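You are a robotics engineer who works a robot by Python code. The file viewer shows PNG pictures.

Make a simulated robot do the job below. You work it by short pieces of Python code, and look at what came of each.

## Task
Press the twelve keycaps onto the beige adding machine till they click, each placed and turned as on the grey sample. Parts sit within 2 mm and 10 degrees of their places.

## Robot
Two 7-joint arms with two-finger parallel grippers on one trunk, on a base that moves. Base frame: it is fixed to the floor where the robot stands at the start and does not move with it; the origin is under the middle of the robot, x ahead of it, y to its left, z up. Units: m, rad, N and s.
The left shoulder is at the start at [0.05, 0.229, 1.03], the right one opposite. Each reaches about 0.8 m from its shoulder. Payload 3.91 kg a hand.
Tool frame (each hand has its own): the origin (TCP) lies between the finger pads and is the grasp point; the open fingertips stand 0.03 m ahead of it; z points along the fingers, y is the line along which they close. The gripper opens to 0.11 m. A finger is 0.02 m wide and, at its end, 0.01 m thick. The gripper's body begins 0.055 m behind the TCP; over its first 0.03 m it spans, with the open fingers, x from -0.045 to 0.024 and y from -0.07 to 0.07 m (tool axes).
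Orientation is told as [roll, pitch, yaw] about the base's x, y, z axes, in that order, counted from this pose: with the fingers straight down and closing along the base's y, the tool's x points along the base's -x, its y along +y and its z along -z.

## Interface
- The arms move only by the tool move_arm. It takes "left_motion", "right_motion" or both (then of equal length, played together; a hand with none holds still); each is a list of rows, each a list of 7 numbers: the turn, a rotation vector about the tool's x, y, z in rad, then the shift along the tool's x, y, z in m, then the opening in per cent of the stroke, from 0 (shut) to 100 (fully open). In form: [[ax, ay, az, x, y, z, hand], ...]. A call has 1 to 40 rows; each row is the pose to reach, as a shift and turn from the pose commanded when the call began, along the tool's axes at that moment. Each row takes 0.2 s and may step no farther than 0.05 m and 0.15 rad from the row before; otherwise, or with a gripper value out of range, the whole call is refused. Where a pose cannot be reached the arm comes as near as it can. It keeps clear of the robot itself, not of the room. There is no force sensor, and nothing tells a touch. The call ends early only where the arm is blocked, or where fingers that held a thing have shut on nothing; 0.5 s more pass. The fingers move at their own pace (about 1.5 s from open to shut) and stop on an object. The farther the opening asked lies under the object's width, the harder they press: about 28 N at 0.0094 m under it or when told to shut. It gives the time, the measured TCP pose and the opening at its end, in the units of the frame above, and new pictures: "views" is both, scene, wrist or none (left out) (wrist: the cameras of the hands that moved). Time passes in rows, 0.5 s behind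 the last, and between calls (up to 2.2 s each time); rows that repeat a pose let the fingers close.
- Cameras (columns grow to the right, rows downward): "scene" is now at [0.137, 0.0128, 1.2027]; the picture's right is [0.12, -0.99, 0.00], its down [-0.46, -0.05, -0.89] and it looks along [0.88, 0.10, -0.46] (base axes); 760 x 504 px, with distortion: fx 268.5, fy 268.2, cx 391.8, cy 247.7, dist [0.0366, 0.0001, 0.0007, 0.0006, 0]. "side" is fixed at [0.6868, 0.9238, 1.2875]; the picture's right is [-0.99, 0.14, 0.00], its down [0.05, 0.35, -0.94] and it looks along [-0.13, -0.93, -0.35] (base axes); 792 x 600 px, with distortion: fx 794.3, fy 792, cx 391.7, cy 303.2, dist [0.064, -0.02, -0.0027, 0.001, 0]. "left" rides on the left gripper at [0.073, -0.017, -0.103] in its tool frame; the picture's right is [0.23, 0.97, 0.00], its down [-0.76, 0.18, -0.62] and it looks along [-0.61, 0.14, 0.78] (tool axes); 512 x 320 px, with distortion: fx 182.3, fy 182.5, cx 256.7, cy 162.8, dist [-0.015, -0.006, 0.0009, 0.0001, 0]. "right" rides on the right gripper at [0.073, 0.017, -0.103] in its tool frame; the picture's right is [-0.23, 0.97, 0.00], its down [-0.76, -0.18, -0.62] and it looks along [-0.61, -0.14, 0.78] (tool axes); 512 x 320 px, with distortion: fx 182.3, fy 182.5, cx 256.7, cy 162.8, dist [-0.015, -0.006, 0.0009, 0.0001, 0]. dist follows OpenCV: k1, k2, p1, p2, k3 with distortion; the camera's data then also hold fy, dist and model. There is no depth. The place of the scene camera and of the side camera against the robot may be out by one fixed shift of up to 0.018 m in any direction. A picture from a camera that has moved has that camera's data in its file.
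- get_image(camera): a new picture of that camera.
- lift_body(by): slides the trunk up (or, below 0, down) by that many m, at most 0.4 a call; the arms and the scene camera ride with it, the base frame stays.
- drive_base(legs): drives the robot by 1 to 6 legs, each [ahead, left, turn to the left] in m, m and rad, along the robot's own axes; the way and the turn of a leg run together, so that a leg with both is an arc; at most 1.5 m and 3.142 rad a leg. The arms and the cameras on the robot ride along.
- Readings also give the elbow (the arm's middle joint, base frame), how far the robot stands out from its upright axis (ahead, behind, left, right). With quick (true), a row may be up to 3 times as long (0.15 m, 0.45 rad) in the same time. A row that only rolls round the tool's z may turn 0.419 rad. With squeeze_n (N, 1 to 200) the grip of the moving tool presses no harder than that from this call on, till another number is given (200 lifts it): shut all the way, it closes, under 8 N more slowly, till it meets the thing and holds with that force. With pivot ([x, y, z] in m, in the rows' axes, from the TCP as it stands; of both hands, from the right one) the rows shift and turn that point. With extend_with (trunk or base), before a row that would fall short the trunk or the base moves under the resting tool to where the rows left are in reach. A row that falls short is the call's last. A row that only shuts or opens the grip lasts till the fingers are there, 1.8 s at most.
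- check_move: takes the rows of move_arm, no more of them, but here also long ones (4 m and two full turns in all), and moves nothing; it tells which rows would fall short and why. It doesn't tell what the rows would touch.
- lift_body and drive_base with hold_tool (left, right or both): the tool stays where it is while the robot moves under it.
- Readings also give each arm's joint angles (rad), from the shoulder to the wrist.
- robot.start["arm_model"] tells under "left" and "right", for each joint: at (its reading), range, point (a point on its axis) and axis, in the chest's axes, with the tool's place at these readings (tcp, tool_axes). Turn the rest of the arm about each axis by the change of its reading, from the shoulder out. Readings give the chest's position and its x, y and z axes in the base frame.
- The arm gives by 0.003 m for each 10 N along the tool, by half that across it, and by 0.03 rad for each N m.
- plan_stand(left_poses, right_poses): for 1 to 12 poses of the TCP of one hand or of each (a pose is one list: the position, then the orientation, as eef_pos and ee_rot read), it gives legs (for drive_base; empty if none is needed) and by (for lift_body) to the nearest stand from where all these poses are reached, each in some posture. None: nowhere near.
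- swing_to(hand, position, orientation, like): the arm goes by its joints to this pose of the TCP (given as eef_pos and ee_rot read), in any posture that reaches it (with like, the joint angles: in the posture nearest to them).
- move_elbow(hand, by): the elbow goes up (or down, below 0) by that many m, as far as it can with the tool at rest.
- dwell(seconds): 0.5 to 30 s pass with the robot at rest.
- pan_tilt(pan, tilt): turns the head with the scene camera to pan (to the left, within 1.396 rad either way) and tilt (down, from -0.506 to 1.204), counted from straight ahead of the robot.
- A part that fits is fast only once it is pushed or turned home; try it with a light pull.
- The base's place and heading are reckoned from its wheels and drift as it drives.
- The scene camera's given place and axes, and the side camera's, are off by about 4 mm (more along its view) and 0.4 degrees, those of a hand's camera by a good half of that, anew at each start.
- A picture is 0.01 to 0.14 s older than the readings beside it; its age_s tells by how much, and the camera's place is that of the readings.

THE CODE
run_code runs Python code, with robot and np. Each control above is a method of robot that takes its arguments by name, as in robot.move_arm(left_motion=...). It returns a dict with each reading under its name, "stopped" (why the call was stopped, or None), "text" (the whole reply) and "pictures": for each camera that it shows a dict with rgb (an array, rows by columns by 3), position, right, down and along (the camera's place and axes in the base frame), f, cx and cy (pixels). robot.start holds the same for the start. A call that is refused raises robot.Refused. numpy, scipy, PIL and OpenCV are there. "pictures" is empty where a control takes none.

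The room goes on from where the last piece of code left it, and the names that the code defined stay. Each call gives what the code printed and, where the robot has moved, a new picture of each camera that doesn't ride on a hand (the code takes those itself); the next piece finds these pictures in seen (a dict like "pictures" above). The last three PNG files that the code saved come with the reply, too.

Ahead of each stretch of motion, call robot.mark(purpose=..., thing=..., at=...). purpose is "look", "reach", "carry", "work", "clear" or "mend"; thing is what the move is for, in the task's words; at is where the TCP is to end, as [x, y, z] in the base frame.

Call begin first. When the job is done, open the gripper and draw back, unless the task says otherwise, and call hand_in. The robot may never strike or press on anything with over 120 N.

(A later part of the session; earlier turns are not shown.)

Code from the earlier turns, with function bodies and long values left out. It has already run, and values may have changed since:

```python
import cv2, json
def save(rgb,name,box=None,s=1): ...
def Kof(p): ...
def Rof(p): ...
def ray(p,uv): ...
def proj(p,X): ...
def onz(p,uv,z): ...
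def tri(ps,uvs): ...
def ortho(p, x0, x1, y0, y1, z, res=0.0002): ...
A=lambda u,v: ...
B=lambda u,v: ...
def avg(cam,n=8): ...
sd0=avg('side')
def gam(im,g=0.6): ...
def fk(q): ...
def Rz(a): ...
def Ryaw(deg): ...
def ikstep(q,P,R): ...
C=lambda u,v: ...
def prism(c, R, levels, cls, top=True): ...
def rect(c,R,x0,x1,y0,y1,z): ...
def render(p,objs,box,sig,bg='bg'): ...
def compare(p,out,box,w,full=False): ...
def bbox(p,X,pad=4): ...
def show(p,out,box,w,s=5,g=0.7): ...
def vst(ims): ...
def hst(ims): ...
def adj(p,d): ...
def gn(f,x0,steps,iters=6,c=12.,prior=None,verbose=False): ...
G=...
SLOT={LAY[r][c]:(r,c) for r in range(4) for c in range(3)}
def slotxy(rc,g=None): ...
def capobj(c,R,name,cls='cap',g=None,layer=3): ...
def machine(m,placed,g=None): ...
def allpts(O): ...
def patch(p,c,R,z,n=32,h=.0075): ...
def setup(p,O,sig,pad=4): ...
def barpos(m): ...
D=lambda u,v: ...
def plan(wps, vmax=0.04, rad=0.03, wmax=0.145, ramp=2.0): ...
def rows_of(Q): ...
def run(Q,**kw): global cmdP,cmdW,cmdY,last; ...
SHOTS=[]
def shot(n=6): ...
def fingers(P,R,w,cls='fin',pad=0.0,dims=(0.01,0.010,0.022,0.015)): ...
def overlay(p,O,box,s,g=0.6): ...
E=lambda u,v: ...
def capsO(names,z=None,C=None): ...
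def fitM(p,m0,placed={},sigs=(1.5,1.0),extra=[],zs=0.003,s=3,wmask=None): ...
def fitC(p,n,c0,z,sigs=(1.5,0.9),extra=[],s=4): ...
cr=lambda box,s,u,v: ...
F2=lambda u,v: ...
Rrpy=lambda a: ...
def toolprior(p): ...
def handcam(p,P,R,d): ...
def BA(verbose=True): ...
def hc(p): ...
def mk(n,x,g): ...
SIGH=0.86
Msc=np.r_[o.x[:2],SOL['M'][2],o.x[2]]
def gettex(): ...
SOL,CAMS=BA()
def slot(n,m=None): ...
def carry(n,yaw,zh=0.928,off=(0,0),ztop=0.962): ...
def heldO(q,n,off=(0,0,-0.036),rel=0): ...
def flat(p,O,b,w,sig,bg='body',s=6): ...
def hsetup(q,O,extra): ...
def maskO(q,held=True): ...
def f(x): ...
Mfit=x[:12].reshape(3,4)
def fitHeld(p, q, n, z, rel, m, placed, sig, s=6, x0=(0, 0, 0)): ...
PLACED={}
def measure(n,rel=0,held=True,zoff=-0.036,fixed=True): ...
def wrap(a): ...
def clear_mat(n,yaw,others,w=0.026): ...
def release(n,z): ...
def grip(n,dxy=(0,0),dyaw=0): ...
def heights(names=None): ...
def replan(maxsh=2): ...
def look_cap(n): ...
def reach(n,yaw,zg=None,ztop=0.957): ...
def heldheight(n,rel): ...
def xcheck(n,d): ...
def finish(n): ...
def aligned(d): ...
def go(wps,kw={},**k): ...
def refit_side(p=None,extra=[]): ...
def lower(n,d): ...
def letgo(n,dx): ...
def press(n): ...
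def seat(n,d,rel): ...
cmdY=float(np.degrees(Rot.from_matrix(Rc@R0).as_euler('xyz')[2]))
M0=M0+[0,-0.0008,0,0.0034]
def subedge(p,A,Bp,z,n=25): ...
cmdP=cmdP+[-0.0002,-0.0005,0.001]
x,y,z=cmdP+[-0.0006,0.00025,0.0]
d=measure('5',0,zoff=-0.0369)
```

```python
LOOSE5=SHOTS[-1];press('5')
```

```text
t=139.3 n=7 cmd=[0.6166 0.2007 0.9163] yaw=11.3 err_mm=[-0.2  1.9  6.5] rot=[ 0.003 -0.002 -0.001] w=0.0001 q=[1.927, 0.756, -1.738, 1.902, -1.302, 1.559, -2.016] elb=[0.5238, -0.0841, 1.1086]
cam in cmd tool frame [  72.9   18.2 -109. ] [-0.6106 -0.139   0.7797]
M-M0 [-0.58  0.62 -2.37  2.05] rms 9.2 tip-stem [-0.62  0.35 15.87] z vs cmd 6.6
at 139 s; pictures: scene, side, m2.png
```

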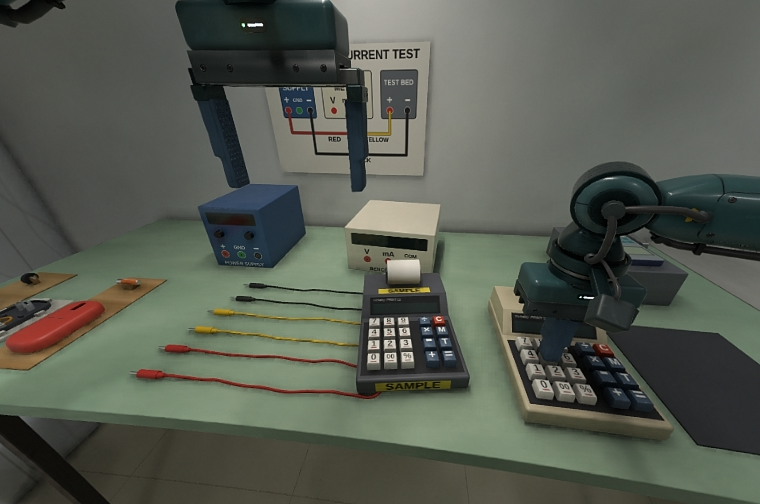

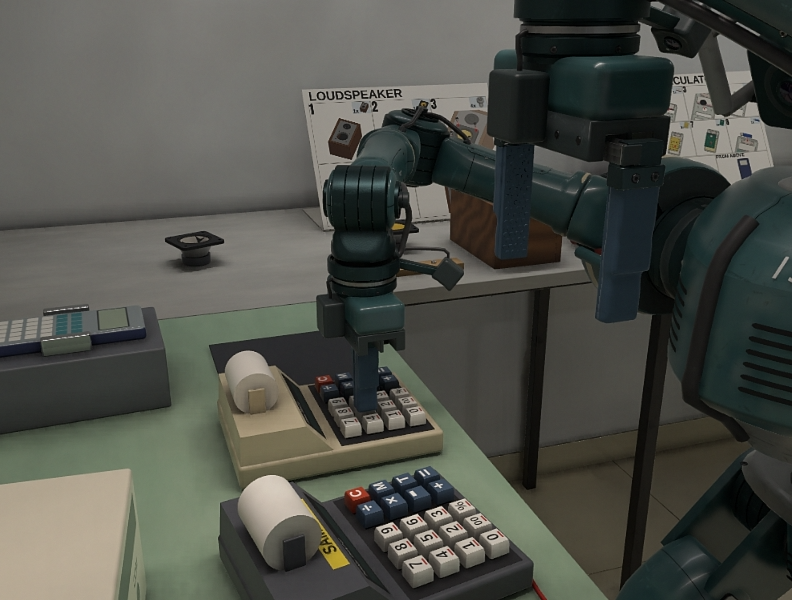

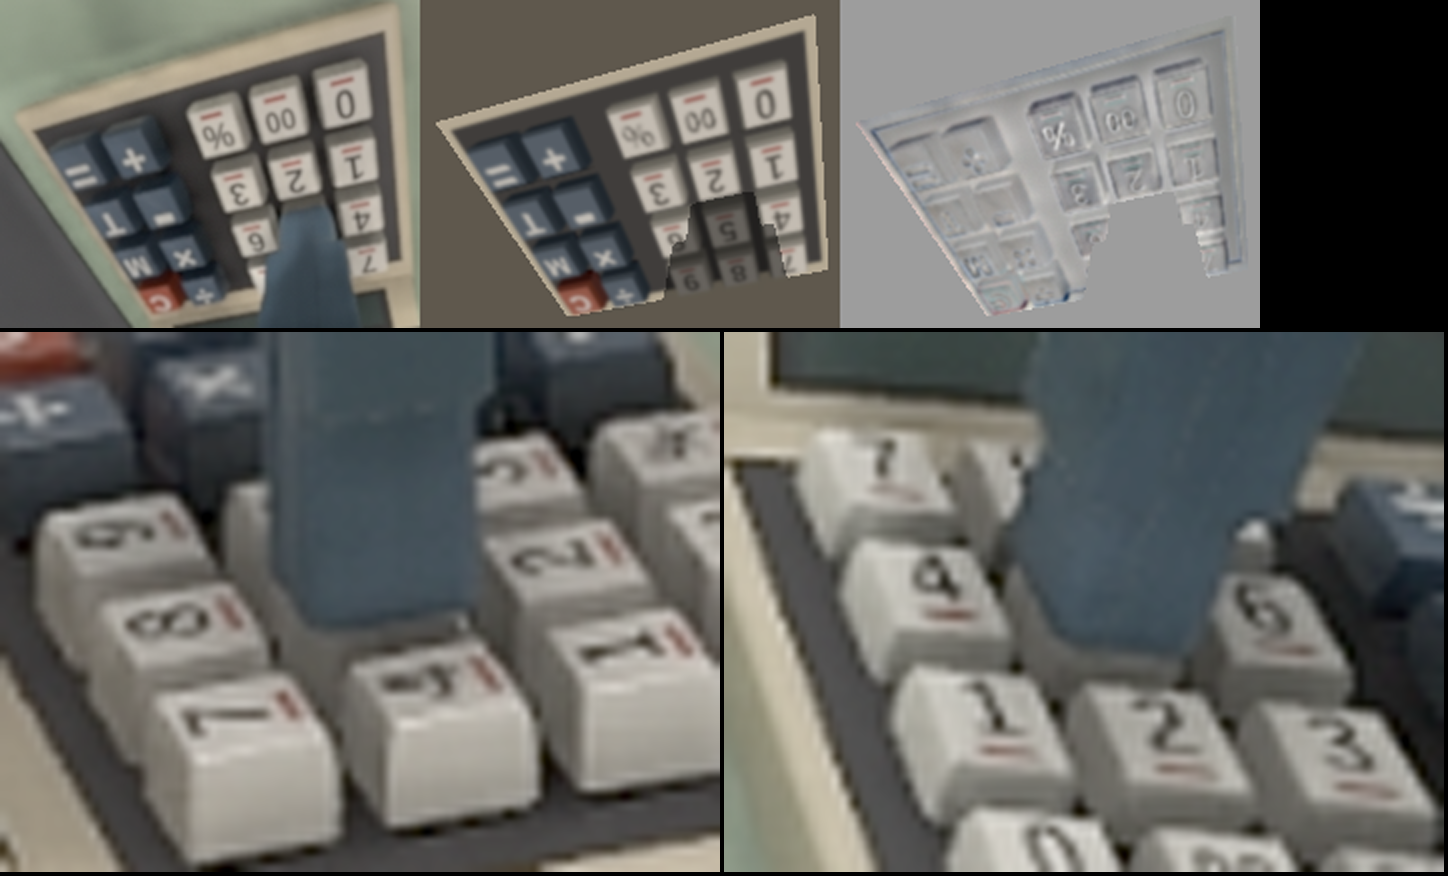

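```python
robot.mark(purpose='clear',thing='beige adding machine',at=[0.595,0.165,1.05])
go([(cmdP[0],cmdP[1],0.945,cmdY,0.0,0.02),(0.595,0.165,1.05,cmdY,0.11)],rad=0.03)
refit_side();heights(list(SLOT))
pe=shot();qe=hc(pe);me,e,_=fitM(qe,M0,PLACED,sigs=(1.3,SIGH),zs=0.01);print(me,e)
se=adj(avg('side'),SOL['sd1']);s=avg('scene');ce=dict(CAMS['sc1'],rgb=s['rgb'],rgbf=s['rgbf']);mc,e,_=fitM(ce,Mfit[1]+[0,-.0018,0,.008],PLACED,sigs=(.9,.45),zs=0.0001)
def board(p,m): return patch(p,m[:3]+Rz(m[3])@[0.0345,-0.05,0],Rz(m[3]),0.0152,560,0.07)
save(gam(np.clip(vst([hst([board(se,Msc),board(se,Mfit[0])]),hst([board(ce,mc),board(qe,me)])]),0,255),.8),'a.png')
# per-cap offset and turn in the scene camera
for n in SLOT:
    R=Rz(mc[3])
    def mk(x): return [capobj(slot(n,mc)+R@[x[0],x[1],G['seat']],R@Rz(np.radians(x[2])),n)]+[capobj(slot(o,mc)+[0,0,G['seat']],R,o,'oth') for o in SLOT if o!=n]
    b=bbox(ce,allpts(mk([0,0,0])[:1]),3);w=cv2.dilate((render(ce,mk([0,0,0]),b,.45)['captop']>0.5).astype(np.float32),np.ones((3,3)))
    x,e=gn(lambda x:compare(ce,render(ce,mk(x),b,.5),b,w),[0,0,0],[1e-4,1e-4,.5]);print(n,(x*[1000,1000,1]).round(1))
save(hst([sd0['rgb'],se['rgb']]),'b.png')
```

```text
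t=141.8 n=11 cmd=[0.595 0.165 1.05 ] yaw=11.3 err_mm=[1.  0.6 0.2] rot=[ 0.    -0.004 -0.002] w=0.11 q=[2.142, 0.808, -1.595, 1.822, -1.084, 1.838, -2.063] elb=[0.4932, -0.103, 1.1547]
machine in side camera, shift since start [-0.09 -1.97 -0.    8.55] 11.5
side camera (ahead, up) mm from the seat: {'7': (-0.14, -0.06), '8': (-0.1, -0.09), '9': (-0.07, 0.02), '4': (-0.22, -0.21), '5': (-0.16, -0.14), '6': (-0.16, -0.1), '1': (-0.26, -0.22), '2': (-0.2, -0.21), '3': (-0.19, -0.25), '0': (-0.24, -0.26), '00': (-0.19, -0.15), '%': (-0.38, -0.41)}
cam in cmd tool frame [  72.    17.5 -102.7] [-0.6098 -0.1428  0.7796]
[0.5678 0.2148 0.8765 0.1974] 12.196383202225697
7 [0.  0.4 0.1]
8 [-0.3  0.3 -0.3]
9 [ 0.2 -0.   0.8]
4 [0.  0.2 0.2]
5 [-0.   0.1  0.7]
6 [-0.2  0.  -0.1]
1 [ 0.1 -0.   0.3]
2 [ 0.   0.1 -0.1]
3 [ 0. -0.  0.]
0 [ 0.1  0.  -0.3]
00 [ 0.1  0.  -0.7]
% [-0.1 -0.  -1.2]
at 142 s; pictures: scene, side, s.png, a.png, b.png
```

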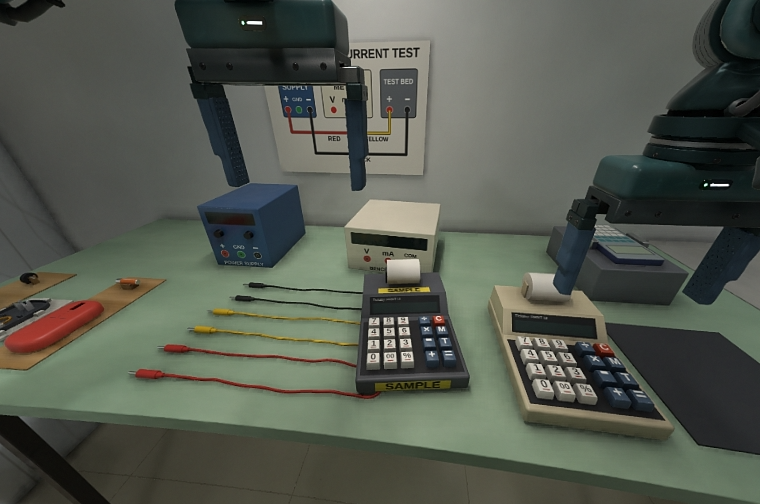

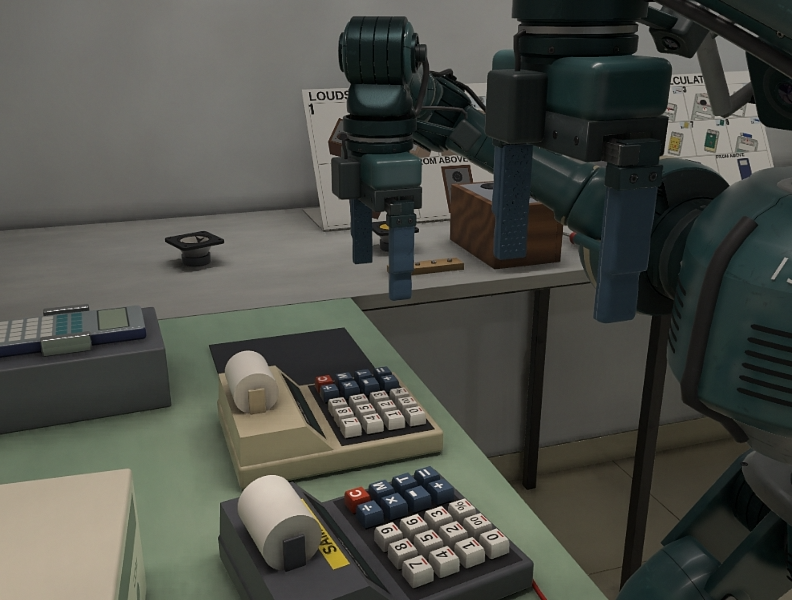

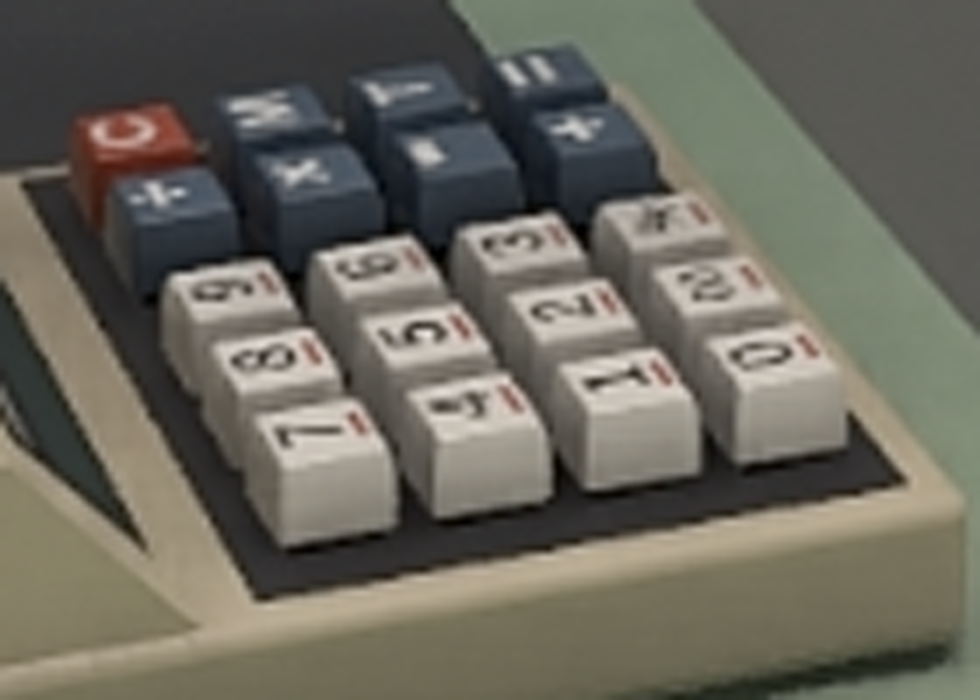

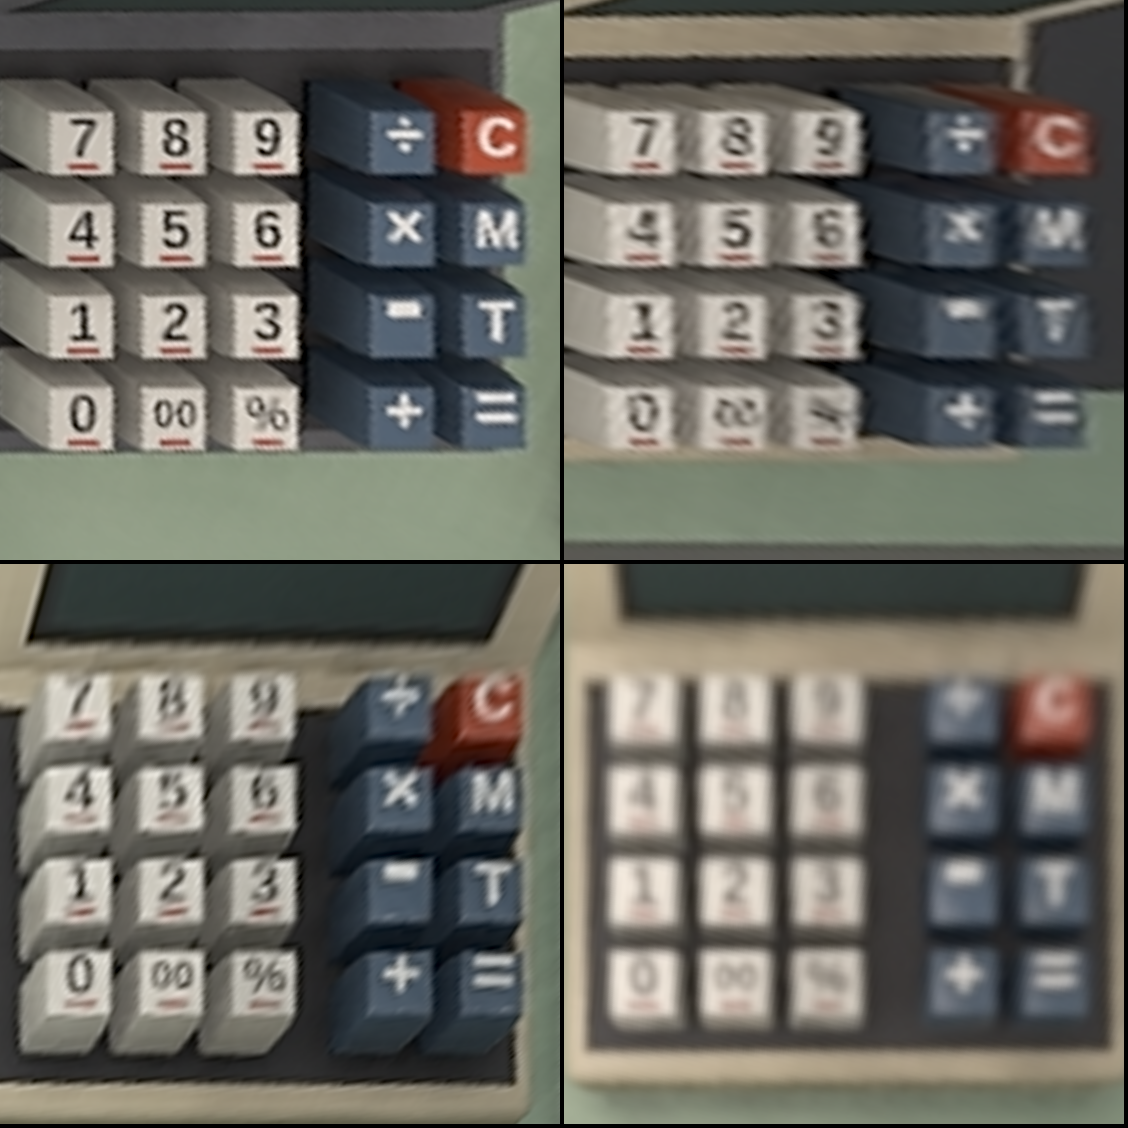

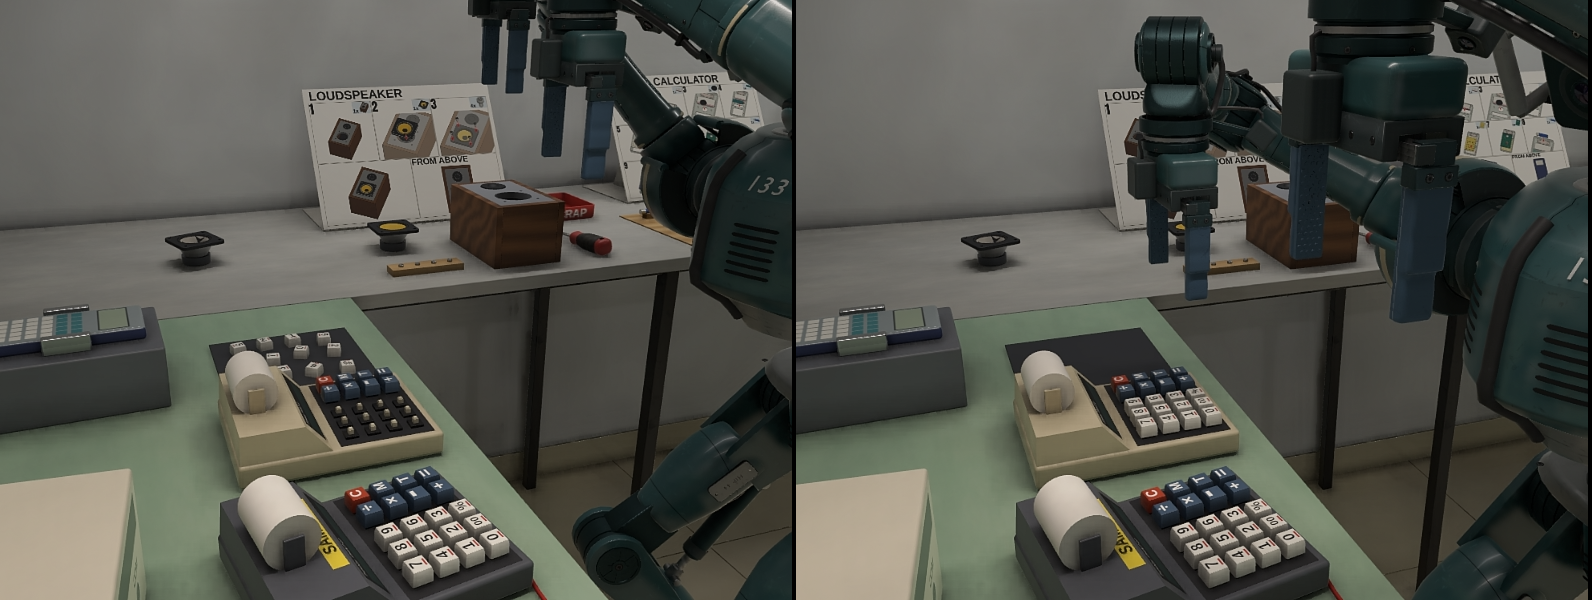

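Request:
hand_in()

```text
Handed in.
```

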